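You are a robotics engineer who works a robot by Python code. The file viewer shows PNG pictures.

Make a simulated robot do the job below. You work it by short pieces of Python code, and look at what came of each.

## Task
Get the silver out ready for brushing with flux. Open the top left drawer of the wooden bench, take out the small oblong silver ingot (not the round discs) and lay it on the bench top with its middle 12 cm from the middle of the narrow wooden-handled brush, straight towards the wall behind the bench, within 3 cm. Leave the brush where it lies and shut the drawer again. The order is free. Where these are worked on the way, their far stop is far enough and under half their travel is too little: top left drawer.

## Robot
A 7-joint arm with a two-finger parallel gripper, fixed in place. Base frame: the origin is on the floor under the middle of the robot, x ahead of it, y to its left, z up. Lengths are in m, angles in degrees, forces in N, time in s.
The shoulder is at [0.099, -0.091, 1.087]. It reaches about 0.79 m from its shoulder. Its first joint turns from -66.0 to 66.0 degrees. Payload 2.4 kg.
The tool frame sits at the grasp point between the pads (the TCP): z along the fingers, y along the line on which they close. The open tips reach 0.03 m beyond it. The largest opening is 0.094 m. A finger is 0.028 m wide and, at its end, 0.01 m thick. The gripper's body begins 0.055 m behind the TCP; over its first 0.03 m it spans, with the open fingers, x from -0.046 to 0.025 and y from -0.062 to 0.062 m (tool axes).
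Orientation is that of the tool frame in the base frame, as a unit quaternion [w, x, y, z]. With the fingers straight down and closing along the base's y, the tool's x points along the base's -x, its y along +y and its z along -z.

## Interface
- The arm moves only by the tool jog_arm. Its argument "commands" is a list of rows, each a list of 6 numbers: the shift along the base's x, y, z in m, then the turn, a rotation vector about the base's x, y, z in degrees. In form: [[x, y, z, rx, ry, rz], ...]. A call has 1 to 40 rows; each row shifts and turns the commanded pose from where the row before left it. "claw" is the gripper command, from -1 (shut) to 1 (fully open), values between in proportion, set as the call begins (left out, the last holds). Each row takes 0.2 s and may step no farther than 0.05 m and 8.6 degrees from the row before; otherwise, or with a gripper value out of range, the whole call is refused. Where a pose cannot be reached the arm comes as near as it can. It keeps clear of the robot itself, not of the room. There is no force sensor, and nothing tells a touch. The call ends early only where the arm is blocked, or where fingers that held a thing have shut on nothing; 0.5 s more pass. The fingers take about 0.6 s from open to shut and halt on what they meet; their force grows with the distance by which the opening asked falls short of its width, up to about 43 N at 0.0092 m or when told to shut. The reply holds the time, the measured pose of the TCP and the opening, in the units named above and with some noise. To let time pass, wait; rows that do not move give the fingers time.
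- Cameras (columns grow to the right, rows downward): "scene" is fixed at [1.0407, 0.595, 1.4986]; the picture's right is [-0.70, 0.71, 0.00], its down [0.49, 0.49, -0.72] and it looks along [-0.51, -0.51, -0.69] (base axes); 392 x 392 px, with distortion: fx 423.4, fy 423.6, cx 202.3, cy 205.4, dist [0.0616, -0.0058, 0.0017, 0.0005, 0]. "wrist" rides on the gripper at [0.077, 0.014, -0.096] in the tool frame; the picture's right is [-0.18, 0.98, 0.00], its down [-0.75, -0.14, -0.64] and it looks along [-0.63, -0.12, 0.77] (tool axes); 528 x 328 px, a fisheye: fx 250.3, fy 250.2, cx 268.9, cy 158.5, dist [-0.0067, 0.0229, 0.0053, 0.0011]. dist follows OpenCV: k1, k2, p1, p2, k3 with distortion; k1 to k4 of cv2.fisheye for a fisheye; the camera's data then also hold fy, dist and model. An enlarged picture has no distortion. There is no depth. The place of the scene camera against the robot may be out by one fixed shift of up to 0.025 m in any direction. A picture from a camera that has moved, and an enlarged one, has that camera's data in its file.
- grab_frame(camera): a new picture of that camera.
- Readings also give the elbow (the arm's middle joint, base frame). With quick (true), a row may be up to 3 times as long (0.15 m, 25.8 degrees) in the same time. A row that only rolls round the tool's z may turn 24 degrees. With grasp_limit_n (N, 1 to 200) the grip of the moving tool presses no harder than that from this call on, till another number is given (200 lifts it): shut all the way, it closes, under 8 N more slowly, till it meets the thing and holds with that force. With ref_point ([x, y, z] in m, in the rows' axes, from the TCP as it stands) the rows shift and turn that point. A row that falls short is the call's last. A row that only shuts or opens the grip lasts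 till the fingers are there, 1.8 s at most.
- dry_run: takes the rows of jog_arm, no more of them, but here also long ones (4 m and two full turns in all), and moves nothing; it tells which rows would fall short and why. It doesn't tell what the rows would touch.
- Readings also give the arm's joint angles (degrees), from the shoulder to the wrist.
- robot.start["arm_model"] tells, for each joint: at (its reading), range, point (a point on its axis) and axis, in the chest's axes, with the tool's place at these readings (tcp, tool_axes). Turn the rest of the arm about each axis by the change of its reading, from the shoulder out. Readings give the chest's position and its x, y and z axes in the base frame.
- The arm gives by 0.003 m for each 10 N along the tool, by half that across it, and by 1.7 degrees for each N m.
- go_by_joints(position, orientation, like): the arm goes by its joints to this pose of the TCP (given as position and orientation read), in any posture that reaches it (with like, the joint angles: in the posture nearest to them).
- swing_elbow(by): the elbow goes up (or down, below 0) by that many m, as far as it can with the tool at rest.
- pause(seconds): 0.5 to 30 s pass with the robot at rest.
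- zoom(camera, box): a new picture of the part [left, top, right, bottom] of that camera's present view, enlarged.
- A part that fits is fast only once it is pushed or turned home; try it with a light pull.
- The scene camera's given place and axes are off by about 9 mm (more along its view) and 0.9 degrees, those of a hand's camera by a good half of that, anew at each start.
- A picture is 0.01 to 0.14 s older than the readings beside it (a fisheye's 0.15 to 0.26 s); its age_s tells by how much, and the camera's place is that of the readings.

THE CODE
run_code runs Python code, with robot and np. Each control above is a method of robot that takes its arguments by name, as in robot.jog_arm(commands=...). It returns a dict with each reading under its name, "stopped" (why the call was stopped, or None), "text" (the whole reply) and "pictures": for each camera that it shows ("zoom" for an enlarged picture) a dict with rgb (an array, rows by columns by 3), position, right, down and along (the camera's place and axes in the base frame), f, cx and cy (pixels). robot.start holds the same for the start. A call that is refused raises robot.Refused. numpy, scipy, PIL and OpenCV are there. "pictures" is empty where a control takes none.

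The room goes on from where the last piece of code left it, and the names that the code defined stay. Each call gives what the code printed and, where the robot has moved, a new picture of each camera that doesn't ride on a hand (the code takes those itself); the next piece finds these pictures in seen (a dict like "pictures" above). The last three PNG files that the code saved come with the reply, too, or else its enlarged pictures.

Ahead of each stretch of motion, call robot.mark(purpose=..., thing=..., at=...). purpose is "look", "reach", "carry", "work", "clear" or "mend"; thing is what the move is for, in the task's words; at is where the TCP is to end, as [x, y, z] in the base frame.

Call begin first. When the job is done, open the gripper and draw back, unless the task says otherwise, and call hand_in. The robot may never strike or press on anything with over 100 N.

Request:
begin()

```text
The code runs in /workdir/runs/start0.
t: 0.0
position: [0.4191, -0.0051, 1.0283]
orientation: [-0.001, 0.0, 1.0, 0.0]
gripper_width: 0.0943
joint angles: [42.7, -57.6, 18.2, 114.3, 0.0, 47.5, 14.9]
elbow: [0.2111, -0.0603, 1.3917]
chest position: [0.0009, 0.001, 1.1199]
chest axes: [[1.0, 0.0002, 0.0], [-0.0002, 1.0, 0.0], [0.0, 0.0, 1.0]]
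at 0 s; pictures: scene
```

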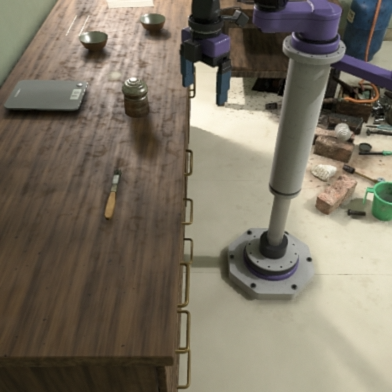

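```python
from PIL import Image
import json
s=robot.start
for k,v in s.items():
    if k!='pictures': print(k, v)
for k,v in s['pictures'].items():
    print(k,{a:b for a,b in v.items() if a!='rgb'})
w=robot.grab_frame(camera='wrist')
print(w['text'])
p=w['pictures']['wrist']
print({a:b for a,b in p.items() if a!='rgb'})
Image.fromarray(p['rgb']).resize((1056,656),Image.LANCZOS).save('w0.png')
Image.fromarray(s['pictures']['scene']['rgb']).resize((1176,1176),Image.LANCZOS).save('s0.png')
```

```text
stopped None
text t: 0.0
position: [0.4191, -0.0051, 1.0283]
orientation: [-0.001, 0.0, 1.0, 0.0]
gripper_width: 0.0943
joint angles: [42.7, -57.6, 18.2, 114.3, 0.0, 47.5, 14.9]
elbow: [0.2111, -0.0603, 1.3917]
chest position: [0.0009, 0.001, 1.1199]
chest axes: [[1.0, 0.0002, 0.0], [-0.0002, 1.0, 0.0], [0.0, 0.0, 1.0]]
t 0.0
position [0.4191, -0.0051, 1.0283]
orientation [-0.001, 0.0, 1.0, 0.0]
gripper_width 0.0943
joint angles [42.7, -57.6, 18.2, 114.3, 0.0, 47.5, 14.9]
elbow [0.2111, -0.0603, 1.3917]
chest position [0.0009, 0.001, 1.1199]
chest axes [[1.0, 0.0002, 0.0], [-0.0002, 1.0, 0.0], [0.0, 0.0, 1.0]]
arm_model {'at': [42.67, -57.6, 18.16, 114.33, -0.02, 47.51, 14.95], 'range': [[-64.0, 64.0], [-129.0, 129.0], [-84.0, 118.0], [2.0, 147.0], [-164.0, 164.0], [-115.0, 115.0], [-172.0, 172.0]], 'point': [[0.0, 0.0, -0.113], [0.0985, -0.0908, -0.033], [0.0985, -0.0908, 0.0], [0.2106, -0.0609, 0.2684], [0.2891, -0.04, 0.2299], [0.4194, -0.0052, 0.1064], [0.4194, -0.0052, 0.0434]], 'axis': [[0.0, 0.0, -1.0], [0.0, 0.0, -1.0], [-0.2578, 0.9662, 0.0], [-0.2578, 0.9662, 0.0], [0.7124, 0.1901, -0.6755], [-0.258, 0.9662, -0.0002], [-0.0001, -0.0002, -1.0]], 'slides': [False, False, False, False, False, False, False], 'tcp': [0.4194, -0.0053, -0.0916], 'tool_axes': [[-1.0, -0.0001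, 0.0001], [-0.0001, 1.0, -0.0002], [-0.0001, -0.0002, -1.0]]}
scene {'position': array([1.0407, 0.595 , 1.4986]), 'right': array([-0.7047,  0.7096,  0.    ]), 'down': array([ 0.4921,  0.4887, -0.7205]), 'along': array([-0.5112, -0.5077, -0.6935]), 'f': 423.4, 'cx': 202.3, 'cy': 205.4, 'fy': 423.6, 'dist': array([ 0.0616, -0.0058,  0.0017,  0.0005,  0.    ]), 'model': 'radial', 'age_s': 0.09}
wrist {'position': array([0.3443, 0.0095, 1.1239]), 'right': array([ 1.838e-01,  9.830e-01, -9.000e-04]), 'down': array([ 0.7539, -0.1404,  0.6419]), 'along': array([ 0.6308, -0.1187, -0.7668]), 'f': 250.3, 'cx': 268.9, 'cy': 158.5, 'fy': 250.2, 'dist': array([-0.0067,  0.0229,  0.0053,  0.0011]), 'model': 'fisheye', 'age_s': 0.179}
taken
{'position': array([0.3443, 0.0095, 1.1239]), 'right': array([ 1.838e-01,  9.830e-01, -9.000e-04]), 'down': array([ 0.7539, -0.1404,  0.6419]), 'along': array([ 0.6308, -0.1187, -0.7668]), 'f': 250.3, 'cx': 268.9, 'cy': 158.5, 'fy': 250.2, 'dist': array([-0.0067,  0.0229,  0.0053,  0.0011]), 'model': 'fisheye', 'age_s': 0.179}
at 0 s; pictures: w0.png, s0.png
```

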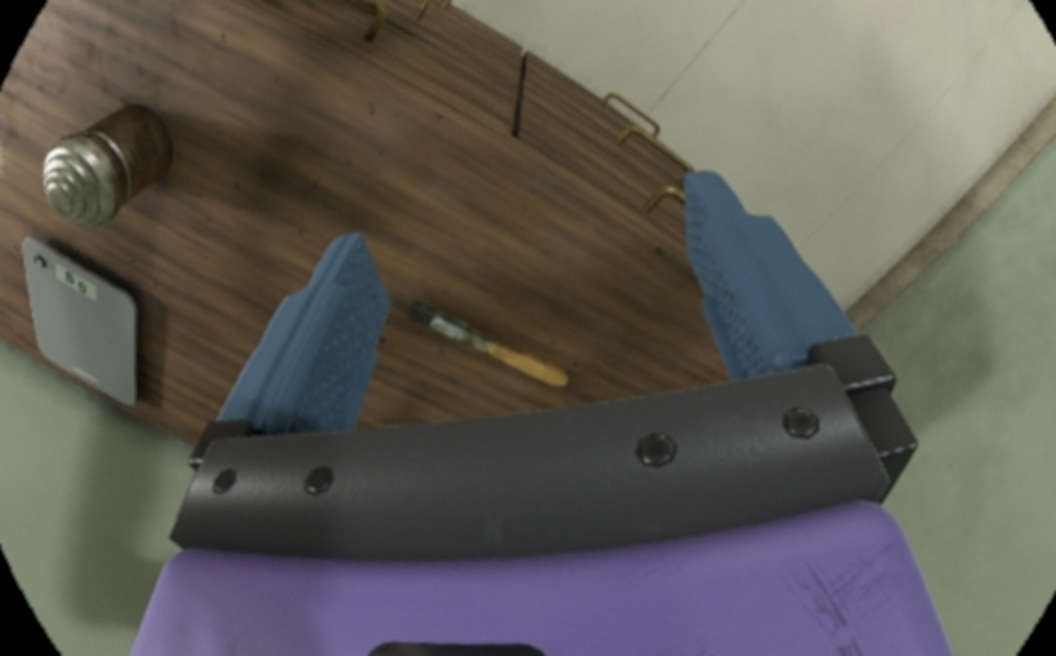

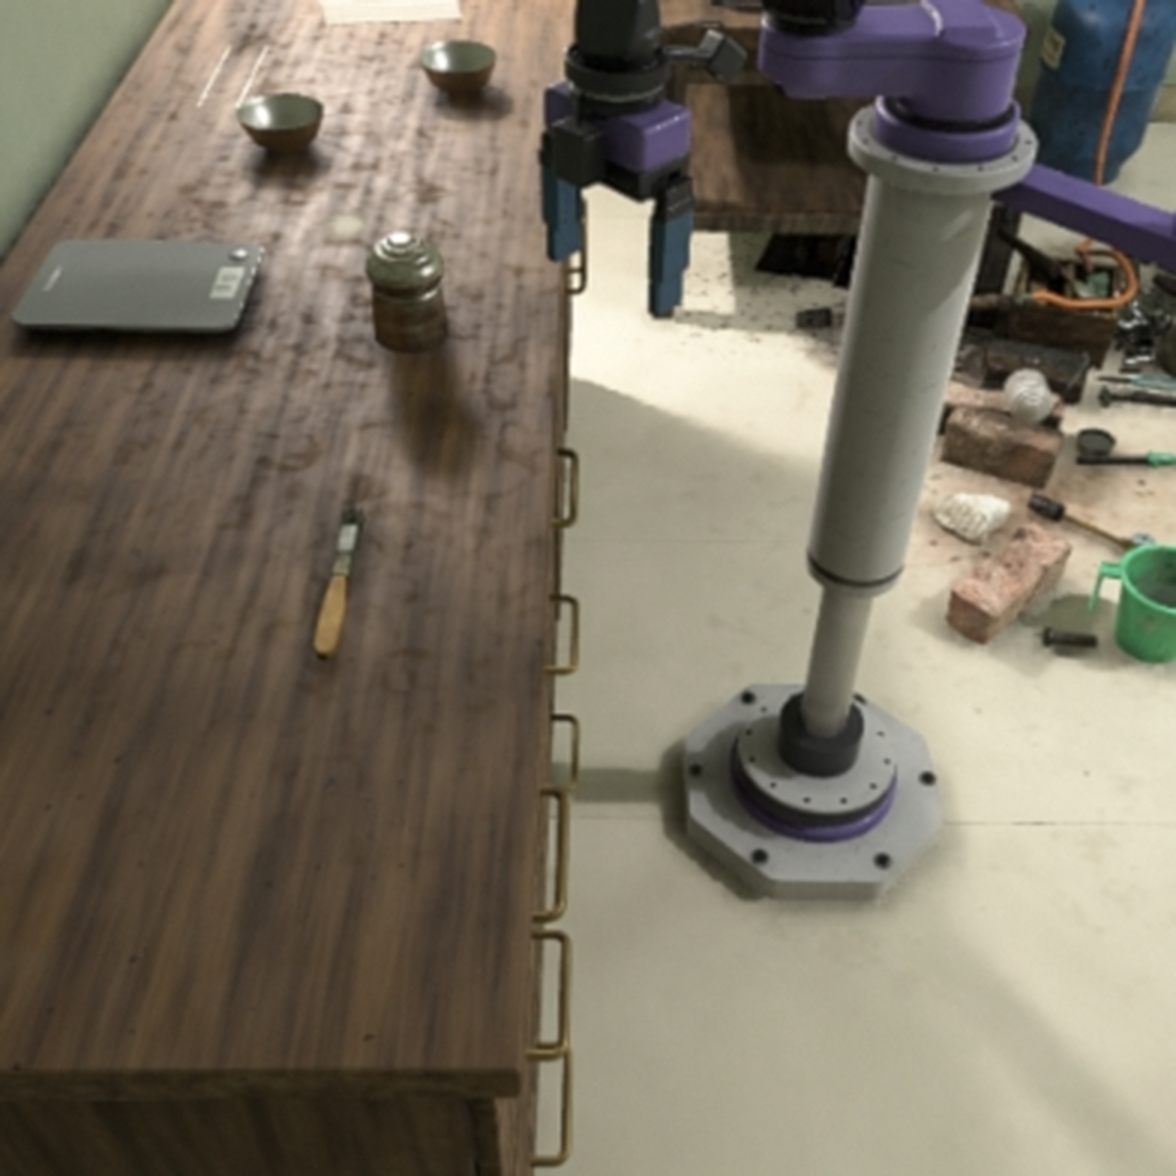

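```python
import cv2
from scipy.spatial.transform import Rotation as Rot
def ray(p,u,v):
    m=p.get('model')
    K=np.array([[p['f'],0,p['cx']],[0,p.get('fy',p['f']),p['cy']],[0,0,1.]])
    pt=np.array([[[u,v]]],float)
    if m=='fisheye':
        x,y=cv2.fisheye.undistortPoints(pt,K,np.array(p['dist'],float))[0,0]
    elif m=='radial':
        x,y=cv2.undistortPoints(pt,K,np.array(p['dist'],float))[0,0]
    else:
        x,y=(u-p['cx'])/p['f'],(v-p['cy'])/p.get('fy',p['f'])
    d=x*np.array(p['right'])+y*np.array(p['down'])+np.array(p['along'])
    return np.array(p['position']),d/np.linalg.norm(d)
def proj(p,X):
    X=np.atleast_2d(np.array(X,float))-np.array(p['position'])
    c=np.stack([X@np.array(p['right']),X@np.array(p['down']),X@np.array(p['along'])],1)
    K=np.array([[p['f'],0,p['cx']],[0,p.get('fy',p['f']),p['cy']],[0,0,1.]])
    m=p.get('model')
    if m=='fisheye':
        r=np.hypot(c[:,0],c[:,1]); th=np.arctan2(r,c[:,2]); k=p['dist']
        td=th*(1+k[0]*th**2+k[1]*th**4+k[2]*th**6+k[3]*th**8)
        return np.stack([K[0,0]*td*c[:,0]/r+K[0,2],K[1,1]*td*c[:,1]/r+K[1,2]],1)
    d=np.array(p['dist'],float) if m=='radial' else np.zeros(5)
    return cv2.projectPoints(c,np.zeros(3),np.zeros(3),K,d)[0][:,0]
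def onz(p,u,v,z):
    o,d=ray(p,u,v); return o+d*(z-o[2])/d[2]
def tri(rs):
    A=np.zeros((3,3));b=np.zeros(3)
    for o,d in rs:
        M=np.eye(3)-np.outer(d,d);A+=M;b+=M@o
    X=np.linalg.solve(A,b)
    return X,[float(np.linalg.norm(np.cross(X-o,d))) for o,d in rs]
def zm(cam,box,name):
    r=robot.zoom(camera=cam,box=box); p=r['pictures']['zoom']
    Image.fromarray(p['rgb']).save(name); print(name,p['rgb'].shape,{a:b for a,b in p.items() if a!='rgb'})
    return p
S0=s['pictures']['scene']; W0=p
z1=zm('scene',[130,250,250,392],'z1.png')
z2=zm('scene',[75,155,155,235],'z2.png')
z3=zm('wrist',[240,10,380,130],'z3.png')
```

```text
z1.png (392, 392, 3) {'position': array([1.0407, 0.595 , 1.4986]), 'right': array([-0.7047,  0.7096,  0.    ]), 'down': array([ 0.4921,  0.4887, -0.7205]), 'along': array([-0.5112, -0.5077, -0.6935]), 'f': 1189.3, 'cx': 230.2, 'cy': -124.9, 'age_s': 0.09}
z2.png (392, 392, 3) {'position': array([1.0407, 0.595 , 1.4986]), 'right': array([-0.7047,  0.7096,  0.    ]), 'down': array([ 0.4921,  0.4887, -0.7205]), 'along': array([-0.5112, -0.5077, -0.6935]), 'f': 2078.1, 'cx': 622.6, 'cy': 246.8, 'age_s': 0.09}
z3.png (528, 528, 3) {'position': array([0.3443, 0.0095, 1.1239]), 'right': array([ 1.838e-01,  9.830e-01, -9.000e-04]), 'down': array([ 0.7539, -0.1404,  0.6419]), 'along': array([ 0.6308, -0.1187, -0.7668]), 'f': 780.2, 'cx': 102.8, 'cy': 592.8, 'age_s': 0.179}
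at 0 s; pictures: z1.png, z2.png, z3.png
```

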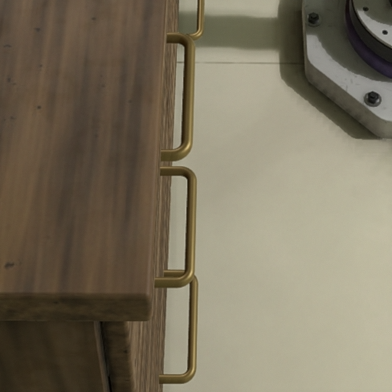

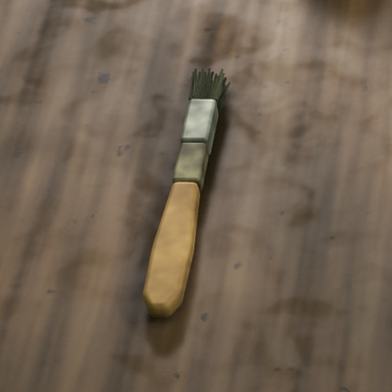

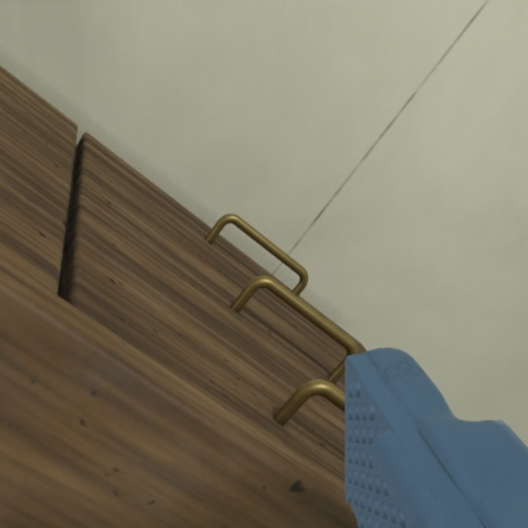

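```python
z4=zm('wrist',[190,120,300,230],'z4.png')
print('top handle far corner',tri([ray(z1,188,40),ray(z3,313,387)]))
print('2nd far corner',tri([ray(z1,190,174),ray(z3,262,282)]))
print('3rd far corner',tri([ray(z1,194,282),ray(z3,229,218)]))
print('3rd near corner',tri([ray(z1,190,377),ray(z3,304,274)]))
print('2nd near corner',tri([ray(z1,189,272),ray(z3,360,349)]))
print('brush handle',tri([ray(z2,160,311),ray(W0,567/2,381/2)]))
print('brush bristle',tri([ray(z2,209,74),ray(W0,410/2,310/2)]))
print('jar top',tri([ray(S0,400/3,240/3),ray(W0,57/2,180/2)]))
z5=zm('scene',[165,255,215,315],'z5.png')
z6=zm('scene',[150,320,210,380],'z6.png')
```

```text
z4.png (528, 528, 3) {'position': array([0.3443, 0.0095, 1.1239]), 'right': array([ 1.838e-01,  9.830e-01, -9.000e-04]), 'down': array([ 0.7539, -0.1404,  0.6419]), 'along': array([ 0.6308, -0.1187, -0.7668]), 'f': 1135.9, 'cx': 381.6, 'cy': 181.9, 'age_s': 0.179}
top handle far corner (array([0.59108107, 0.09979142, 0.64856764]), [0.0035398328185350394, 0.003539832818535007])
2nd far corner (array([0.59538291, 0.09980172, 0.43274631]), [0.003682511952840591, 0.0036825119528405966])
3rd far corner (array([0.59904004, 0.09983298, 0.20962806]), [0.0016537057641533791, 0.0016537057641532664])
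3rd near corner (array([0.67634531, 0.17730994, 0.2080626 ]), [0.004155621302108366, 0.004155621302108472])
2nd near corner (array([0.67106308, 0.18120582, 0.43898488]), [0.006228846806439875, 0.0062288468064397706])
brush handle (array([ 0.70632207, -0.03480623,  0.79528098]), [0.007685008182131387, 0.007685008182131315])
brush bristle (array([ 0.58790067, -0.15346727,  0.80131245]), [0.0075389168830212565, 0.007538916883021239])
jar top (array([ 0.36021221, -0.35797008,  0.88379464]), [0.014052970853995586, 0.014052970853995306])
z5.png (392, 392, 3) {'position': array([1.0407, 0.595 , 1.4986]), 'right': array([-0.7047,  0.7096,  0.    ]), 'down': array([ 0.4921,  0.4887, -0.7205]), 'along': array([-0.5112, -0.5077, -0.6935]), 'f': 2792.3, 'cx': 277.0, 'cy': -326.4, 'age_s': 0.09}
z6.png (392, 392, 3) {'position': array([1.0407, 0.595 , 1.4986]), 'right': array([-0.7047,  0.7096,  0.    ]), 'down': array([ 0.4921,  0.4887, -0.7205]), 'along': array([-0.5112, -0.5077, -0.6935]), 'f': 2784.4, 'cx': 341.8, 'cy': -745.0, 'age_s': 0.09}
at 0 s; pictures: z4.png, z5.png, z6.png
```

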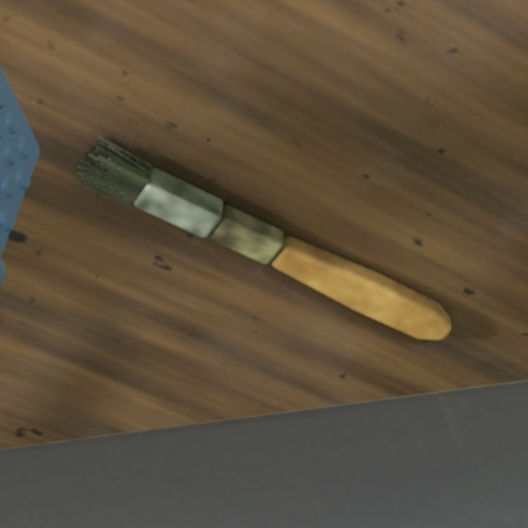

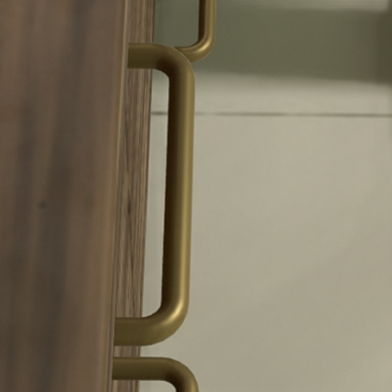

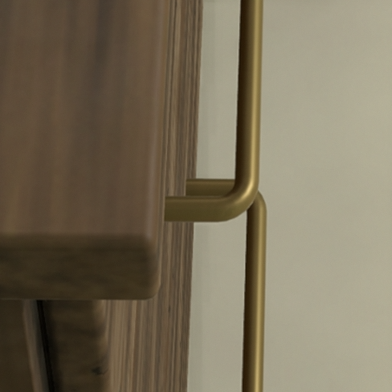

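```python
from PIL import ImageDraw
from scipy.optimize import least_squares
AM=s['arm_model']; CH=np.array([0,0,1.12])
def fk(q,allp=False):
    R=np.eye(3);t=np.zeros(3);pts=[]
    for i in range(7):
        a=np.array(AM['axis'][i]);a=a/np.linalg.norm(a);pp=np.array(AM['point'][i])
        pts.append(R@pp+t+CH)
        Ri=Rot.from_rotvec(a*np.radians(q[i]-AM['at'][i])).as_matrix()
        t=R@(pp-Ri@pp)+t;R=R@Ri
    P=R@np.array(AM['tcp'])+t+CH; Rt=R@np.array(AM['tool_axes']).T
    return (P,Rt,pts) if allp else (P,Rt)
lo=np.array(AM['range'])[:,0];hi=np.array(AM['range'])[:,1]
def ik(P,R,q0):
    def f(q):
        p_,r_=fk(q)
        return np.r_[(p_-P)*1000,Rot.from_matrix(r_@R.T).as_rotvec()*300,(q-q0)*0.005]
    r=least_squares(f,np.clip(q0,lo+1e-3,hi-1e-3),bounds=(lo,hi))
    return r.x,np.linalg.norm(r.fun[:6])
def Rq(q): return Rot.from_quat([q[1],q[2],q[3],q[0]]).as_matrix()
def qR(R):
    q=Rot.from_matrix(R).as_quat(); return [q[3],q[0],q[1],q[2]]
P0=np.array(s['position']);R0=Rq(s['orientation']);q0=np.array(s['joint angles'])
def draw(p,pts,name,sc=2,col='red'):
    im=Image.fromarray(p['rgb']).resize((p['rgb'].shape[1]*sc,p['rgb'].shape[0]*sc),Image.LANCZOS);d=ImageDraw.Draw(im)
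    for u,v in proj(p,pts):
        u=(u+.5)*sc-.5;v=(v+.5)*sc-.5
        d.ellipse([u-2,v-2,u+2,v+2],fill=col)
    im.save(name)
tp=[[x,y,z] for x in(-.014,0,.014) for y in(-.047,.047) for z in(0.03,0,)]
tips=[P0+R0@np.array(t) for t in tp]
draw(W0,tips,'a.png')
z7=zm('scene',[165,0,285,120],'z7.png')
draw(z7,tips+[W0['position']],'b.png')
z8=zm('scene',[215,200,325,310],'z8.png')
draw(z8,[[0,0,z] for z in np.arange(0,0.5,0.05)],'c.png')
import os
for f in ['z7.png','z8.png']: os.remove(f)
```

```text
z7.png (392, 392, 3) {'position': array([1.0407, 0.595 , 1.4986]), 'right': array([-0.7047,  0.7096,  0.    ]), 'down': array([ 0.4921,  0.4887, -0.7205]), 'along': array([-0.5112, -0.5077, -0.6935]), 'f': 1388.3, 'cx': 122.1, 'cy': 668.1, 'age_s': 0.09}
z8.png (392, 392, 3) {'position': array([1.0407, 0.595 , 1.4986]), 'right': array([-0.7047,  0.7096,  0.    ]), 'down': array([ 0.4921,  0.4887, -0.7205]), 'along': array([-0.5112, -0.5077, -0.6935]), 'f': 1516.8, 'cx': -45.4, 'cy': 19.4, 'age_s': 0.09}
at 0 s; pictures: a.png, b.png, c.png
```

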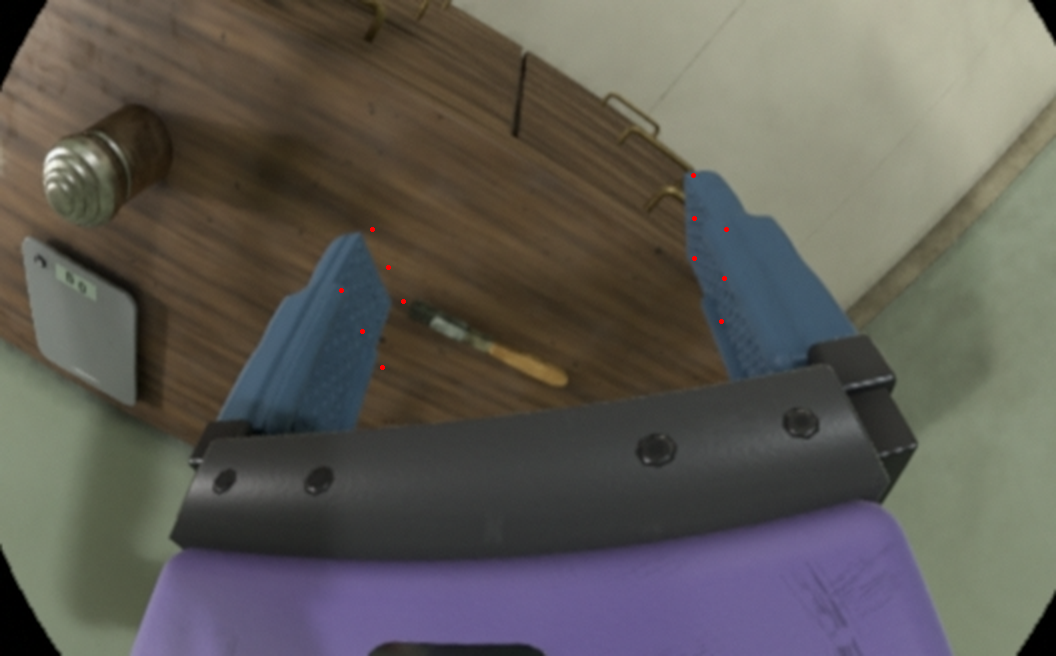

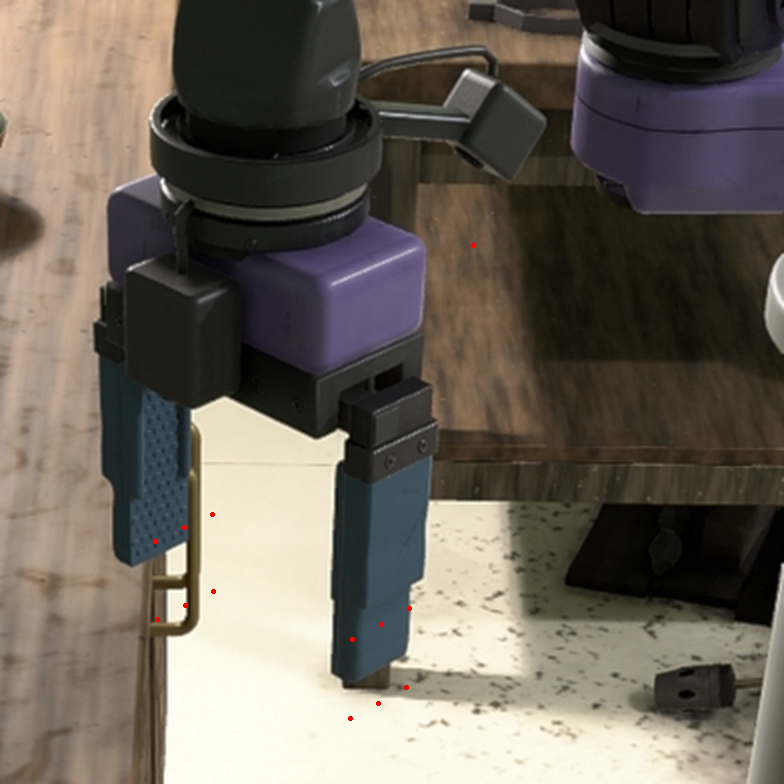

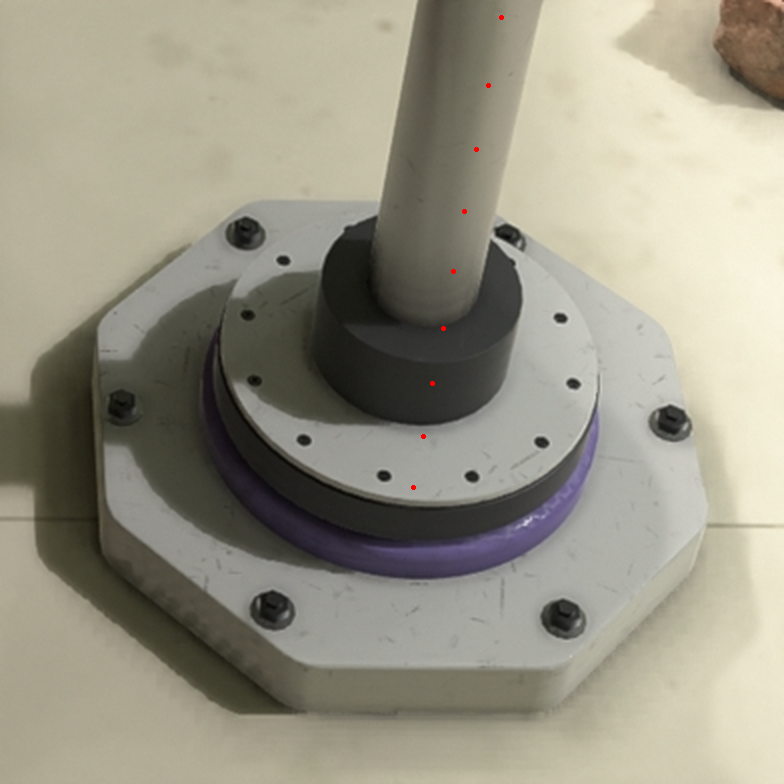

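```python
# bundle adjustment: obs = (picture, kind, toolR, u, v, name)
OBS=[];KNOWN={}
def ob(p,kind,u,v,name,Rt=None,sig=None):
    OBS.append(dict(p=p,kind=kind,u=u,v=v,name=name,Rt=Rt,sig=sig or (0.0012 if kind=='s' else 0.003),ray=ray(p,u,v)))
def corr(o,d,kind,Rt,c):
    if kind=='s': return o+c[0:3],Rot.from_rotvec(c[3:6]).apply(d)
    return o+Rt@c[6:9],Rot.from_rotvec(Rt@c[9:12]).apply(d)
def h2(x): return (x+.5)/2-.5
def T0(t): return P0+R0@np.array(t)
KNOWN.update(f1=T0([-.014,-.047,.03]),f2=T0([-.014,.047,.03]),f3=T0([.014,.057,.03]),f4=T0([.014,-.047,.03]),f5=T0([.014,.047,.03]))
ob(z7,'s',h2(132),h2(567),'f1');ob(z7,'s',h2(331),h2(673),'f2');ob(z7,'s',h2(409),h2(656),'f3')
for nme,(u,v) in dict(f4=(359,232),f1=(391,303),f5=(685,172),f2=(686,257)).items(): ob(W0,'w',h2(u),h2(v),nme,R0,0.006)
for nme,a,b in [('h1far',(187,42),(313,389)),('h2far',(189,174),(262,283)),('h3far',(193,282),(229,218)),('h3near',(189,377),(303,274))]:
    ob(z1,'s',*a,nme,sig=0.002);ob(z3,'w',*b,nme,R0)
for nme,a,b in [('b_wood',(186,181),(277,254)),('b_mid',(194,141),(214,225)),('b_fer',(203,99),(141,192)),('b_end',(159,308),(449,325))]:
    ob(z2,'s',*a,nme,sig=0.002);ob(z4,'w',*b,nme,R0,0.005)
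ob(S0,'s',400/3-.33,240/3-.33,'jar',sig=0.003);ob(W0,'w',h2(56),h2(178),'jar',R0,0.006)
AX=[ray(z8,h2(479),h2(5)),ray(z8,h2(428),h2(270)),ray(z8,h2(396),h2(415))]
CAL=np.zeros(12);PTS={}
def ba(extra=None,verbose=True):
    global CAL,PTS
    names=sorted({o['name'] for o in OBS if o['name'] not in KNOWN})
    x0=np.r_[CAL,np.concatenate([tri([corr(*o['ray'],o['kind'],o['Rt'],CAL) for o in OBS if o['name']==n])[0] for n in names])]
    pri=np.r_[[.014]*3,[np.radians(.7)]*3,[.004]*3,[np.radians(.45)]*3]
    def f(x):
        c=x[:12];Pn=dict(KNOWN);Pn.update({n:x[12+3*i:15+3*i] for i,n in enumerate(names)})
        r=[c/pri]
        for o in OBS:
            oo,d=corr(*o['ray'],o['kind'],o['Rt'],c);e=Pn[o['name']]-oo
            r.append((e/np.linalg.norm(e)-d)/o['sig'])
        for a in AX:
            oo,d=corr(*a,'s',None,c);nn=np.cross(d,[0,0,1]);r.append([oo@nn/np.linalg.norm(nn)/0.003])
        if extra: r.append(extra(Pn,c))
        return np.concatenate(r)
    r=least_squares(f,x0,loss='soft_l1',f_scale=2.0);CAL=r.x[:12];PTS={n:r.x[12+3*i:15+3*i] for i,n in enumerate(names)}
    if verbose:
        print('cost',r.cost,'scene',CAL[:3].round(4),np.degrees(CAL[3:6]).round(2),'wrist',CAL[6:9].round(4),np.degrees(CAL[9:]).round(2))
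        for n in names: print(n,PTS[n].round(4))
        print([(o['name'],o['kind'],round(float(np.linalg.norm(r.fun[12+3*i:15+3*i])),1)) for i,o in enumerate(OBS)])
def ex(Pn,c): return np.r_[(Pn['h1far']-Pn['h2far'])[:2]/0.002,(Pn['h3far']-Pn['h2far'])[:2]/0.002,(Pn['h3far']-Pn['h3near'])[2]/0.002]
ba(ex)
def cp(p,kind,Rt=None):
    q=dict(p)
    for k in('right','down','along'):
        q['position'],q[k]=corr(np.array(p['position']),np.array(p[k]),kind,Rt,CAL)
    return q
zt=PTS['b_wood'][2]-0.012
Sc=cp(S0,'s');z1c=cp(z1,'s');z3c=cp(z3,'w',R0);W0c=cp(W0,'w',R0)
e1=onz(z1c,151,290,zt);e2=onz(z1c,166,2,zt);e3=onz(cp(z7,'s'),h2(136),h2(770),zt);e4=onz(z1c,2,293,zt)
print(zt,e1,e2,e3,e4)
for a,b in((e1,e2),(e1,e3),(e4,e1)): print(np.degrees(np.arctan2(*(a-b)[[1,0]])))
b1=onz(Sc,0,267/3,zt);b2=onz(Sc,178/3,0,zt);print('back',b1,b2,np.degrees(np.arctan2(*(b1-b2)[[1,0]])))
print('wrist edge',onz(z3c,60,296,zt),onz(z3c,340,495,zt))
```

```text
cost 8.176364769235839 scene [-0.0136 -0.0104 -0.0142] [ 0.88 -0.15 -0.08] wrist [-0.0025  0.0027  0.0005] [-0.21  0.46  0.05]
b_end [ 0.7023 -0.0268  0.789 ]
b_fer [ 0.6013 -0.128   0.7941]
b_mid [ 0.6234 -0.106   0.7932]
b_wood [ 0.6436 -0.0858  0.7925]
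h1far [0.5919 0.1086 0.6404]
h2far [0.5928 0.1089 0.4244]
h3far [0.5936 0.1093 0.197 ]
h3near [0.6716 0.1866 0.1971]
jar [ 0.3573 -0.3512  0.8697]
[('f1', 's', 0.6), ('f2', 's', 0.4), ('f3', 's', 1.1), ('f4', 'w', 0.9), ('f1', 'w', 0.5), ('f5', 'w', 0.8), ('f2', 'w', 0.1), ('h1far', 's', 0.7), ('h1far', 'w', 0.4), ('h2far', 's', 0.2), ('h2far', 'w', 0.2), ('h3far', 's', 0.8), ('h3far', 'w', 0.9), ('h3near', 's', 0.1), ('h3near', 'w', 0.1), ('b_wood', 's', 0.2), ('b_wood', 'w', 0.2), ('b_mid', 's', 0.2), ('b_mid', 'w', 0.2), ('b_fer', 's', 0.1), ('b_fer', 'w', 0.1), ('b_end', 's', 0.8), ('b_end', 'w', 1.1), ('jar', 's', 1.3), ('jar', 'w', 0.8)]
0.7805150016744907 [0.81199604 0.31128004 0.780515  ] [0.64812088 0.14966564 0.780515  ] [ 0.29049687 -0.20542524  0.780515  ] [0.87860611 0.24739151 0.780515  ]
44.602046096171854
44.73543952580036
-43.80527126267832
back [ 0.59825601 -0.7375501   0.780515  ] [ 0.04214545 -1.27945099  0.780515  ] 44.25856099589889
wrist edge [ 0.45692771 -0.02691517  0.780515  ] [0.58257145 0.09292573 0.780515  ]
at 0 s; pictures: none, as the robot has not moved
```

```python
yaw=np.radians(44.5);U=np.array([np.cos(yaw),np.sin(yaw),0]);N=np.array([np.sin(yaw),-np.cos(yaw),0]);Z=np.array([0,0,1.])
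def B(X): X=np.array(X);return np.stack([X@U,X@N,X@Z],-1)
def Wd(b): b=np.array(b,float);return b[...,0:1]*U+b[...,1:2]*N+b[...,2:3]*Z
np.set_printoptions(precision=4,suppress=True)
zh=PTS['h1far'][2];z5c=cp(z5,'s')
print('leg base',B(onz(z3c,279,419,zh)),'bar',B(onz(z3c,340,398,zh)))
for uv in[(181,90),(175,295),(140,56),(130,332),(168,150),(192,150)]: print(uv,B(onz(z5c,*uv,zh)))
print('edge',B(e1),B(e2),B(e3),'back',B(b1))
def onn(p,u,v,n):
    o,d=ray(p,u,v); return o+d*(n-o@N)/(d@N)
nf=B(onz(z3c,279,419,zh))[1]
print('drawer right side',B(onn(z3c,87,133,nf)),B(onn(z3c,72,303,nf)))
z2c=cp(z2,'s');z4c=cp(z4,'w',R0)
print('brush',B(onz(z2c,159,314,.787)),B(onz(z2c,210,72,.787)),B(onz(z4c,451,328,.787)),B(onz(z4c,86,159,.787)))
def Rg(th,a):
    th=np.radians(th);a=np.radians(a)
    d=np.cos(th)*N-np.sin(th)*Z
    z=np.cos(a)*d+np.sin(a)*U;x=-np.cos(a)*U+np.sin(a)*d
    return np.stack([x,np.cross(z,x),z],1)
for th in(20,30,40,50,60):
  for a in(0,15,25,35):
    q=q0.copy();out=[]
    for n in(0.32,0.2,0.1,0.0):
        q,e=ik(Wd([0.55,n,0.645]),Rg(th,a),q);out.append((q.round(0).tolist(),round(e,1)))
    print(th,a,out[0],out[2],out[3])
```

```text
leg base [0.4944 0.3667 0.6404] bar [0.5171 0.3322 0.6404]
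(181, 90) [0.5093 0.3336 0.6404]
(175, 295) [0.5983 0.3331 0.6404]
(140, 56) [0.4936 0.3495 0.6404]
(130, 332) [0.6134 0.3483 0.6404]
(168, 150) [0.5366 0.3376 0.6404]
(192, 150) [0.5365 0.3288 0.6404]
edge [0.7973 0.3471 0.7805] [0.5672 0.3475 0.7805] [0.0632 0.3501 0.7805] back [-0.0902  0.9454  0.7805]
drawer right side [0.329  0.3667 0.1661] [0.3281 0.3667 0.6897]
brush [0.4828 0.513  0.787 ] [0.3091 0.5147 0.787 ] [0.4853 0.5108 0.787 ] [0.3165 0.5156 0.787 ]
20 0 ([-30.0, 0.0, 118.0, 30.0, -92.0, 62.0, 56.0], np.float64(34.5)) ([-53.0, 0.0, 118.0, 32.0, -73.0, 74.0, 60.0], np.float64(29.1)) ([-63.0, 0.0, 118.0, 28.0, -64.0, 79.0, 58.0], np.float64(41.1))
20 15 ([-29.0, -0.0, 118.0, 38.0, -112.0, 59.0, 72.0], np.float64(13.8)) ([-53.0, 0.0, 118.0, 41.0, -89.0, 69.0, 73.0], np.float64(8.2)) ([-64.0, -0.0, 118.0, 36.0, -78.0, 72.0, 69.0], np.float64(18.4))
20 25 ([-26.0, -0.0, 118.0, 44.0, 52.0, -59.0, -96.0], np.float64(6.1)) ([-49.0, -5.0, 118.0, 47.0, 79.0, -68.0, -96.0], np.float64(0.0)) ([-64.0, -0.0, 118.0, 43.0, 90.0, -70.0, -101.0], np.float64(7.9))
20 35 ([-23.0, -0.0, 118.0, 49.0, 35.0, -62.0, -86.0], np.float64(3.6)) ([-46.0, -7.0, 117.0, 56.0, 64.0, -71.0, -85.0], np.float64(0.0)) ([-64.0, -0.0, 118.0, 50.0, 76.0, -70.0, -91.0], np.float64(2.1))
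30 0 ([-29.0, -0.0, 118.0, 26.0, -83.0, 56.0, 48.0], np.float64(15.9)) ([-52.0, 0.0, 118.0, 28.0, -67.0, 68.0, 54.0], np.float64(7.2)) ([-62.0, 0.0, 118.0, 25.0, -59.0, 74.0, 54.0], np.float64(18.9))
30 15 ([-17.0, -14.0, 115.0, 40.0, 75.0, -51.0, -110.0], np.float64(0.0)) ([-36.0, -22.0, 113.0, 47.0, 97.0, -62.0, -105.0], np.float64(0.0)) ([-48.0, -20.0, 117.0, 36.0, 109.0, -67.0, -112.0], np.float64(0.0))
30 25 ([-9.0, -22.0, 113.0, 48.0, 57.0, -52.0, -94.0], np.float64(0.0)) ([-30.0, -30.0, 111.0, 56.0, 84.0, -61.0, -91.0], np.float64(0.0)) ([-42.0, -29.0, 113.0, 47.0, 97.0, -64.0, -98.0], np.float64(0.0))
30 35 ([-0.0, -30.0, 114.0, 51.0, 42.0, -54.0, -83.0], np.float64(0.0)) ([-21.0, -40.0, 112.0, 60.0, 71.0, -63.0, -81.0], np.float64(0.0)) ([-34.0, -39.0, 113.0, 53.0, 86.0, -64.0, -87.0], np.float64(0.0))
40 0 ([-27.0, -0.0, 118.0, 21.0, -71.0, 51.0, 36.0], np.float64(1.5)) ([-41.0, -11.0, 111.0, 39.0, -61.0, 60.0, 55.0], np.float64(0.0)) ([-53.0, -8.0, 117.0, 24.0, -51.0, 69.0, 50.0], np.float64(0.0))
40 15 ([11.0, -47.0, 115.0, 30.0, -86.0, 44.0, 56.0], np.float64(0.0)) ([-3.0, -60.0, 113.0, 36.0, -68.0, 58.0, 64.0], np.float64(0.0)) ([-19.0, -54.0, 115.0, 30.0, -59.0, 64.0, 63.0], np.float64(0.0))
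40 25 ([-6.0, -23.0, 107.0, 56.0, 55.0, -43.0, -88.0], np.float64(0.0)) ([-26.0, -32.0, 105.0, 65.0, 79.0, -52.0, -83.0], np.float64(0.0)) ([-38.0, -31.0, 106.0, 59.0, 94.0, -54.0, -89.0], np.float64(0.0))
40 35 ([4.0, -33.0, 108.0, 57.0, 39.0, -47.0, -75.0], np.float64(0.0)) ([-17.0, -43.0, 106.0, 67.0, 67.0, -55.0, -71.0], np.float64(0.0)) ([-30.0, -42.0, 107.0, 62.0, 82.0, -56.0, -77.0], np.float64(0.0))
50 0 ([-10.0, -20.0, 113.0, 25.0, -58.0, 47.0, 29.0], np.float64(0.0)) ([-17.0, -39.0, 108.0, 38.0, -50.0, 56.0, 49.0], np.float64(0.0)) ([-30.0, -35.0, 111.0, 31.0, -43.0, 63.0, 49.0], np.float64(0.0))
50 15 ([18.0, -52.0, 111.0, 33.0, -75.0, 36.0, 48.0], np.float64(0.0)) ([8.0, -69.0, 108.0, 39.0, -63.0, 49.0, 62.0], np.float64(0.0)) ([-7.0, -65.0, 110.0, 34.0, -54.0, 56.0, 62.0], np.float64(0.0))
50 25 ([-4.0, -22.0, 102.0, 61.0, 50.0, -34.0, -81.0], np.float64(0.0)) ([-23.0, -32.0, 100.0, 72.0, 72.0, -43.0, -74.0], np.float64(0.0)) ([-36.0, -31.0, 101.0, 68.0, 87.0, -44.0, -79.0], np.float64(0.0))
50 35 ([7.0, -34.0, 104.0, 61.0, 32.0, -38.0, -66.0], np.float64(0.0)) ([-13.0, -45.0, 102.0, 73.0, 59.0, -48.0, -62.0], np.float64(0.0)) ([-26.0, -44.0, 102.0, 69.0, 75.0, -49.0, -66.0], np.float64(0.0))
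60 0 ([-6.0, -21.0, 110.0, 28.0, -45.0, 42.0, 17.0], np.float64(0.0)) ([-10.0, -44.0, 103.0, 44.0, -42.0, 47.0, 43.0], np.float64(0.0)) ([-21.0, -43.0, 105.0, 39.0, -36.0, 53.0, 46.0], np.float64(0.0))
60 15 ([20.0, -52.0, 107.0, 36.0, -62.0, 28.0, 37.0], np.float64(0.0)) ([16.0, -75.0, 105.0, 41.0, -56.0, 40.0, 56.0], np.float64(0.0)) ([3.0, -73.0, 107.0, 37.0, -49.0, 47.0, 59.0], np.float64(0.0))
60 25 ([-4.0, -19.0, 99.0, 63.0, 43.0, -23.0, -74.0], np.float64(0.0)) ([-21.0, -30.0, 96.0, 77.0, 62.0, -35.0, -64.0], np.float64(0.0)) ([-34.0, -30.0, 96.0, 75.0, 77.0, -35.0, -68.0], np.float64(0.0))
60 35 ([11.0, -36.0, 102.0, 62.0, 23.0, -29.0, -54.0], np.float64(0.0)) ([-8.0, -47.0, 98.0, 77.0, 50.0, -41.0, -51.0], np.float64(0.0)) ([-21.0, -47.0, 99.0, 75.0, 65.0, -42.0, -54.0], np.float64(0.0))
at 0 s; pictures: none, as the robot has not moved
```

```python
CMD=dict(P=P0.copy(),R=R0.copy())
def bez(c,t):
    c=[np.array(x,float) for x in c]
    while len(c)>1: c=[(1-t)*a+t*b for a,b in zip(c[:-1],c[1:])]
    return c[0]
def ease(n,ramp=3):
    v=np.array([min(1,(i+1)/(ramp+.5),(n-i)/(ramp+.5)) for i in range(n)]);return np.cumsum(v)/v.sum()
def timed(fun,vmax=0.04,wmax=7.5,ramp=2):
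    ts=np.linspace(0,1,401);ps=[fun(t) for t in ts]
    c=np.r_[0,np.cumsum([max(np.linalg.norm(b[0]-a[0])/vmax,np.degrees(Rot.from_matrix(b[1]@a[1].T).magnitude())/wmax,1e-9) for a,b in zip(ps[:-1],ps[1:])])]
    n=1
    while np.diff(np.r_[0,ease(n,ramp)]).max()*c[-1]>1: n+=1
    return [fun(np.interp(e*c[-1],c,ts)) for e in ease(n,ramp)]
def seg(Pa,Ra,ctrl,Rb,r0=0,r1=1):
    rv=Rot.from_matrix(Rb@Ra.T).as_rotvec()
    def fun(t):
        k=np.clip((t-r0)/(r1-r0),0,1)
        return bez([Pa]+list(ctrl),t),Rot.from_rotvec(rv*k).as_matrix()@Ra
    return fun
def rows(poses,P=None,R=None):
    P=CMD['P'] if P is None else P;R=CMD['R'] if R is None else R;out=[]
    for p_,r_ in poses:
        out.append([float(x) for x in np.r_[p_-P,np.degrees(Rot.from_matrix(r_@R.T).as_rotvec())]]);P,R=p_,r_
    return out
def go(poses,**kw):
    r=robot.jog_arm(commands=rows(poses),**kw);CMD['P'],CMD['R']=poses[-1]
    print(r['text']);print('stopped',r['stopped'],'bench',B(r['position']),'err',B(np.array(r['position'])-CMD['P']),'rot err',np.degrees(Rot.from_matrix(Rq(r['orientation'])@CMD['R'].T).as_rotvec()).round(2))
    return r
RH=Rg(35,20);bar=Wd([0.55,0.333,0.640])
pre=bar-RH[:,2]*0.085
pa=timed(seg(P0,R0,[Wd([0.38,0.22,0.90]),pre-RH[:,2]*0.07+Z*0.03,pre],RH,0,0.92))
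print(len(pa),np.degrees(Rot.from_matrix(RH@R0.T).magnitude()))
g=bar-RH[:,2]*0.016
print(robot.dry_run(commands=rows(pa))['text'])
print(robot.dry_run(commands=rows(pa+[(g,RH)]))['text'])
print(robot.dry_run(commands=rows(pa+[(g,RH)]+[(g-N*d,RH) for d in np.arange(.05,.41,.05)]))['text'])
def hull(op):
    h=op/2
    f=[[x,sg*y,z] for x in(-.014,.014) for sg in(-1,1) for y,z in((h,.03),(h+.01,.03),(h+.015,0),(h+.018,-.055))]
    b=[[x,y,z] for x in(-.046,.025) for y in(-.062,.062) for z in(-.055,-.085,-.12)]
    c=[[x,y,z] for x in(.06,.105) for y in(-.01,.04) for z in(-.085,-.135)]
    return np.array(f+b+c)
for p_,r_ in pa:
    H=B(p_+hull(.06)@r_.T);m=H[:,2]<0.82
    print(B(p_),H[m,1].max() if m.any() else None)
```

```text
14 77.87785967041995
every row is in reach
every row is in reach
every row is in reach
[0.3027 0.2909 1.0172] None
[0.3179 0.2789 0.9948] None
[0.3376 0.2659 0.9663] None
[0.3579 0.2549 0.9374] None
[0.3787 0.246  0.9081] None
[0.3997 0.2392 0.8784] None
[0.421  0.2346 0.8484] 0.2278351926696126
[0.4419 0.2324 0.8185] 0.28402399255399136
[0.4615 0.2329 0.7899] 0.28373940229416644
[0.4792 0.236  0.763 ] 0.2862027347901449
[0.4946 0.2417 0.7381] 0.2923501893483684
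[0.5074 0.2498 0.7156] 0.30026917904593636
[0.5163 0.2595 0.6973] 0.30942548794860425
[0.5209 0.2676 0.6858] 0.31752907622574394
at 0 s; pictures: scene
```

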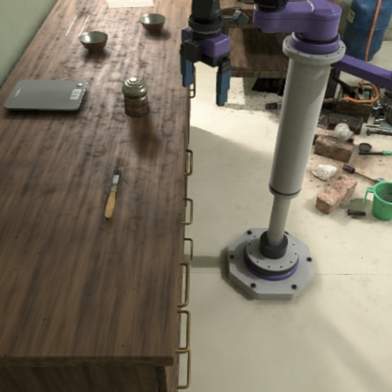

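```python
def claw(w): return float(2*w/0.094-1)
robot.mark(purpose='reach',thing='top left drawer',at=[float(x) for x in g])
r=go(pa,claw=claw(0.030))
P1=np.array(r['position']);R1=Rq(r['orientation'])
W1=robot.grab_frame(camera='wrist')['pictures']['wrist']
draw(cp(W1,'w',R1),[Wd([u,0.333,0.64]) for u in(.5,.55,.607)]+[Wd([.494,.367,.64]),Wd([.613,.367,.64])],'a.png')
za=zm('scene',[160,220,260,320],'za.png')
```

```text
t: 3.2
position: [0.559, 0.1753, 0.6875]
orientation: [0.315, -0.406, 0.778, -0.362]
gripper_width: 0.0299
joint angles: [21.3, -67.0, 101.2, 58.5, -98.8, 51.7, 79.5]
elbow: [0.3197, 0.1502, 1.0373]
joints allow a turn about the tool's z of: [120.0, -270.0]
chest position: [0.0009, 0.001, 1.1199]
chest axes: [[1.0, 0.0, 0.0], [0.0, 1.0, 0.0], [0.0, 0.0, 1.0]]
stopped None bench [0.5216 0.2668 0.6875] err [ 0.0006 -0.0008  0.0017] rot err [0.02 0.04 0.13]
za.png (392, 392, 3) {'position': array([1.0407, 0.595 , 1.4986]), 'right': array([-0.7047,  0.7096,  0.    ]), 'down': array([ 0.4921,  0.4887, -0.7205]), 'along': array([-0.5112, -0.5077, -0.6935]), 'f': 1661.8, 'cx': 165.9, 'cy': -56.1, 'age_s': 0.087}
at 3 s; pictures: scene, a.png, za.png
```

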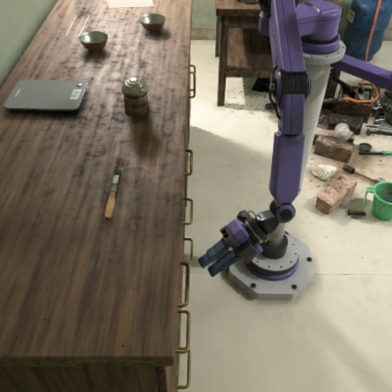

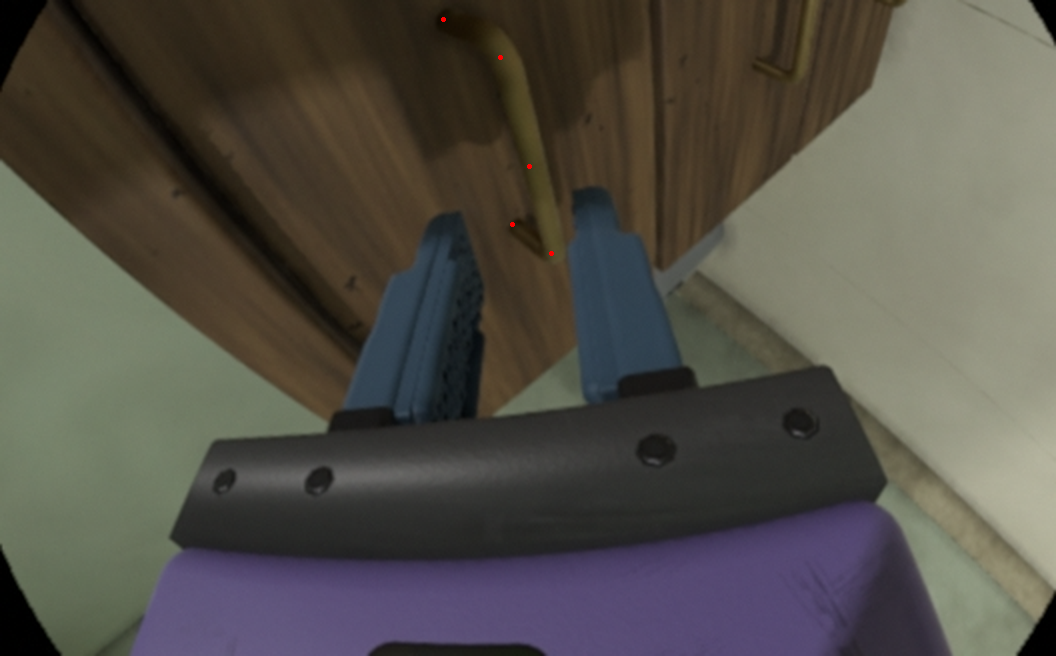

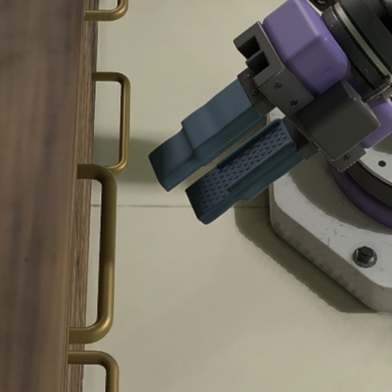

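```python
zb=zm('wrist',[190,0,330,140],'zb.png')
zc=zm('scene',[190,235,240,285],'zc.png')
def T1(t): return P1+R1@np.array(t)
draw(cp(zc,'s'),[T1([x,y,.03]) for x in(-.014,.014) for y in(-.025,-.015,.015,.025)],'zc.png')
im=np.clip((zb['rgb']/255.)**0.6*255,0,255).astype(np.uint8);Image.fromarray(im).resize((1056,1056),Image.LANCZOS).save('zb.png')
```

```text
zb.png (528, 528, 3) {'position': array([0.4416, 0.1457, 0.7125]), 'right': array([-0.3094,  0.5621, -0.767 ]), 'down': array([-0.0896,  0.7858,  0.612 ]), 'along': array([ 0.9467,  0.2581, -0.1928]), 'f': 767.6, 'cx': 298.4, 'cy': 584.9, 'age_s': 0.177}
zc.png (392, 392, 3) {'position': array([1.0407, 0.595 , 1.4986]), 'right': array([-0.7047,  0.7096,  0.    ]), 'down': array([ 0.4921,  0.4887, -0.7205]), 'along': array([-0.5112, -0.5077, -0.6935]), 'f': 3320.8, 'cx': 96.5, 'cy': -230.9, 'age_s': 0.087}
at 3 s; pictures: zc.png, zb.png
```

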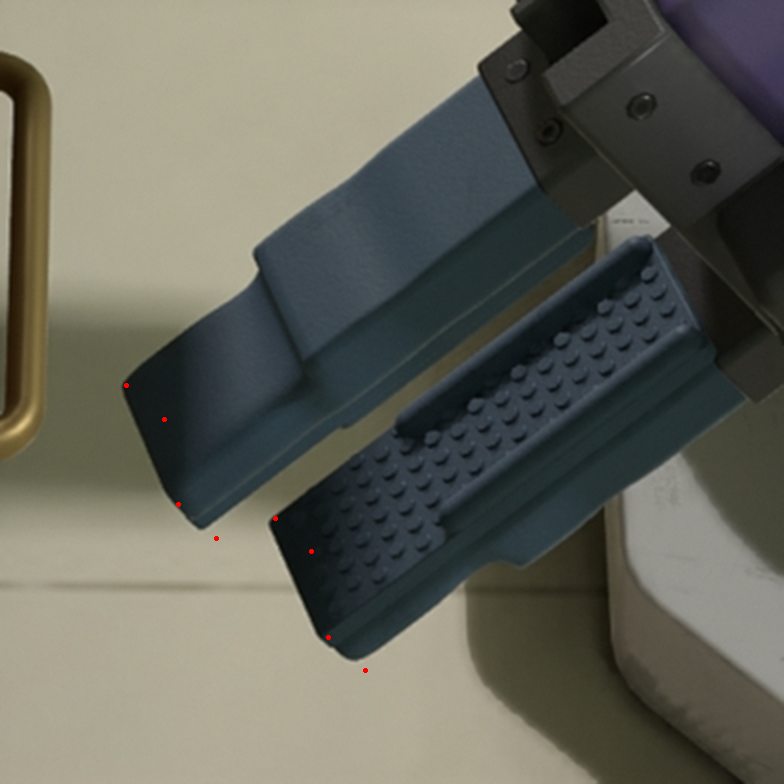

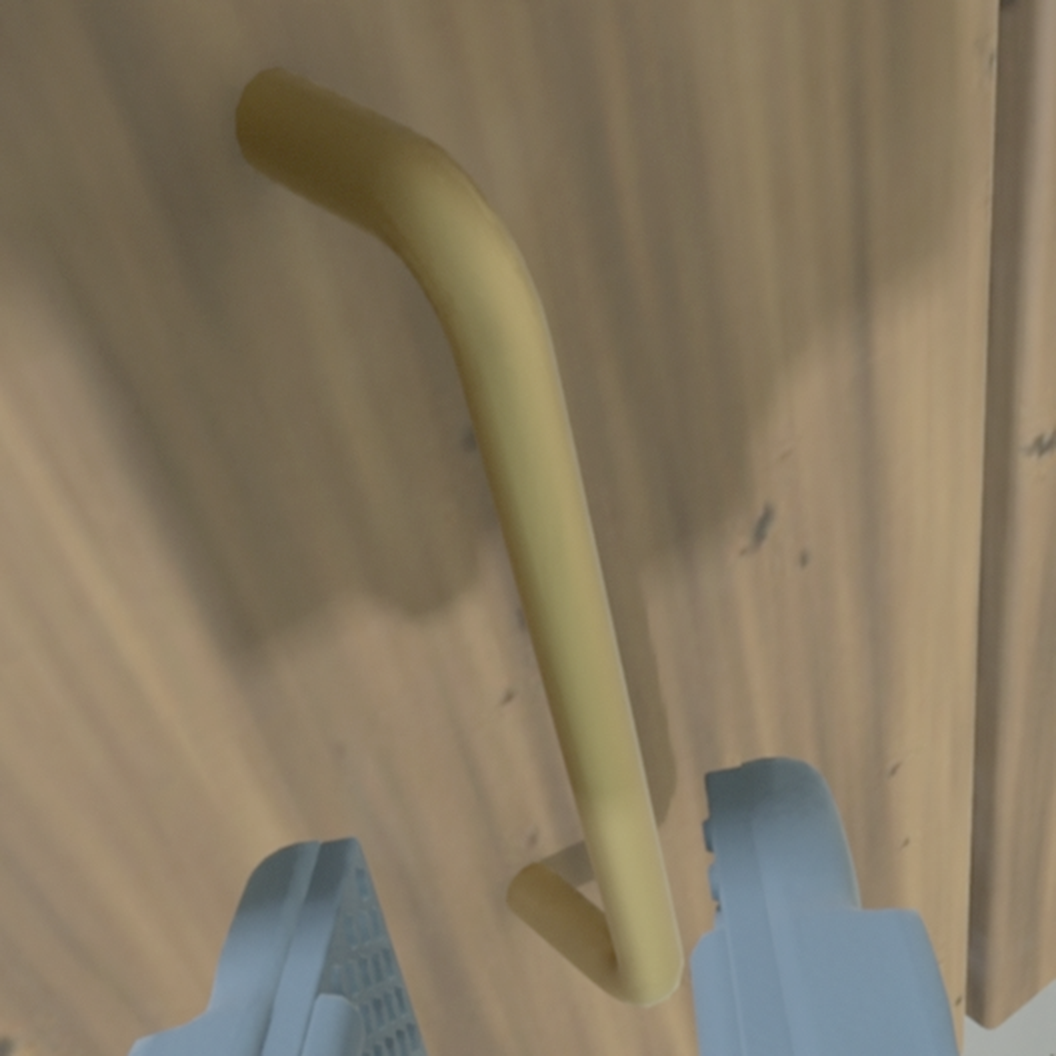

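```python
KNOWN.update(g1=T1([.0135,.015,.03]),g2=T1([-.0135,.015,.03]),g3=T1([-.0135,-.015,.03]),g4=T1([.0135,-.015,.03]))
ob(zc,'s',h2(270),h2(520),'g1');ob(zc,'s',h2(320),h2(636),'g2');ob(zc,'s',h2(204),h2(530),'g3')
ob(zb,'w',h2(704),h2(772),'g1',R1,0.005);ob(zb,'w',h2(360),h2(837),'g4',R1,0.005)
ob(zb,'w',h2(272),h2(118),'leg1',R1,0.005);ob(z3,'w',280,418,'leg1',R0)
ob(zb,'w',h2(455),h2(232),'h1far',R1,0.012)
ob(W1,'w',h2(799),h2(74),'h2near',R1,0.005);ob(z6,'s',240,202,'h2near')
def ex(Pn,c): return np.r_[(Pn['h1far']-Pn['h2far'])[:2]/0.002,(Pn['h3far']-Pn['h2far'])[:2]/0.002,(Pn['h3far']-Pn['h3near'])[2]/0.002,(Pn['h2far']-Pn['h2near'])[2]/0.002,(Pn['h3near']-Pn['h2near'])[:2]/0.002,(Pn['h1far']-Pn['leg1'])[2]/0.001]
ba(ex)
print({k:B(v) for k,v in PTS.items()})
zbc=cp(zb,'w',R1);z5c=cp(z5,'s')
def plane(p,a,b):
    o,d1=ray(p,*a);_,d2=ray(p,*b);n=np.cross(d1,d2);return o,n/np.linalg.norm(n)
o,n=plane(z5c,(181,90),(175,295))
for uv in[(507,360),(570,620),(640,920)]:
    oo,d=ray(zbc,h2(uv[0]),h2(uv[1]));X=oo+d*((o-oo)@n)/(d@n);print(B(X))
zh=X[2]
print(B(onz(zbc,h2(272),h2(118),zh)),B(onz(zbc,h2(530),h2(888),zh)))
```

```text
cost 11.049265248043056 scene [-0.0154 -0.0088 -0.0131] [ 0.99 -0.13  0.13] wrist [-0.0035  0.0024  0.0006] [-0.21  0.74  0.01]
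b_end [ 0.7018 -0.0269  0.7872]
b_fer [ 0.6011 -0.1283  0.7924]
b_mid [ 0.6231 -0.1062  0.7915]
b_wood [ 0.6432 -0.086   0.7908]
h1far [0.5903 0.1086 0.6393]
h2far [0.591  0.1088 0.4178]
h2near [0.6689 0.1884 0.417 ]
h3far [0.5916 0.1093 0.1914]
h3near [0.6692 0.1878 0.1915]
jar [ 0.3573 -0.3533  0.8681]
leg1 [0.6081 0.0856 0.6396]
[('f1', 's', 0.5), ('f2', 's', 0.5), ('f3', 's', 1.0), ('f4', 'w', 1.2), ('f1', 'w', 0.5), ('f5', 'w', 0.2), ('f2', 'w', 0.4), ('h1far', 's', 0.7), ('h1far', 'w', 0.5), ('h2far', 's', 0.6), ('h2far', 'w', 0.6), ('h3far', 's', 0.8), ('h3far', 'w', 0.8), ('h3near', 's', 0.2), ('h3near', 'w', 0.2), ('b_wood', 's', 0.2), ('b_wood', 'w', 0.2), ('b_mid', 's', 0.2), ('b_mid', 'w', 0.2), ('b_fer', 's', 0.1), ('b_fer', 'w', 0.1), ('b_end', 's', 0.8), ('b_end', 'w', 1.1), ('jar', 's', 1.2), ('jar', 'w', 0.8), ('g1', 's', 0.3), ('g2', 's', 0.3), ('g3', 's', 0.6), ('g1', 'w', 1.4), ('g4', 'w', 0.5), ('leg1', 'w', 0.4), ('leg1', 'w', 0.4), ('h1far', 'w', 0.4), ('h2near', 'w', 0.5), ('h2near', 's', 0.2)]
{'b_end': array([0.4817, 0.511 , 0.7872]), 'b_fer': array([0.3388, 0.5128, 0.7924]), 'b_mid': array([0.37  , 0.5125, 0.7915]), 'b_wood': array([0.3985, 0.5122, 0.7908]), 'h1far': array([0.4971, 0.3363, 0.6393]), 'h2far': array([0.4978, 0.3366, 0.4178]), 'h2near': array([0.6091, 0.3345, 0.417 ]), 'h3far': array([0.4986, 0.3366, 0.1914]), 'h3near': array([0.6089, 0.335 , 0.1915]), 'jar': array([0.0073, 0.5024, 0.8681]), 'leg1': array([0.4937, 0.3652, 0.6396])}
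[0.508  0.3324 0.6384]
[0.5399 0.3321 0.6383]
[0.5941 0.3317 0.6386]
[0.4952 0.3682 0.6386] [0.6143 0.3657 0.6386]
at 3 s; pictures: none, as the robot has not moved
```

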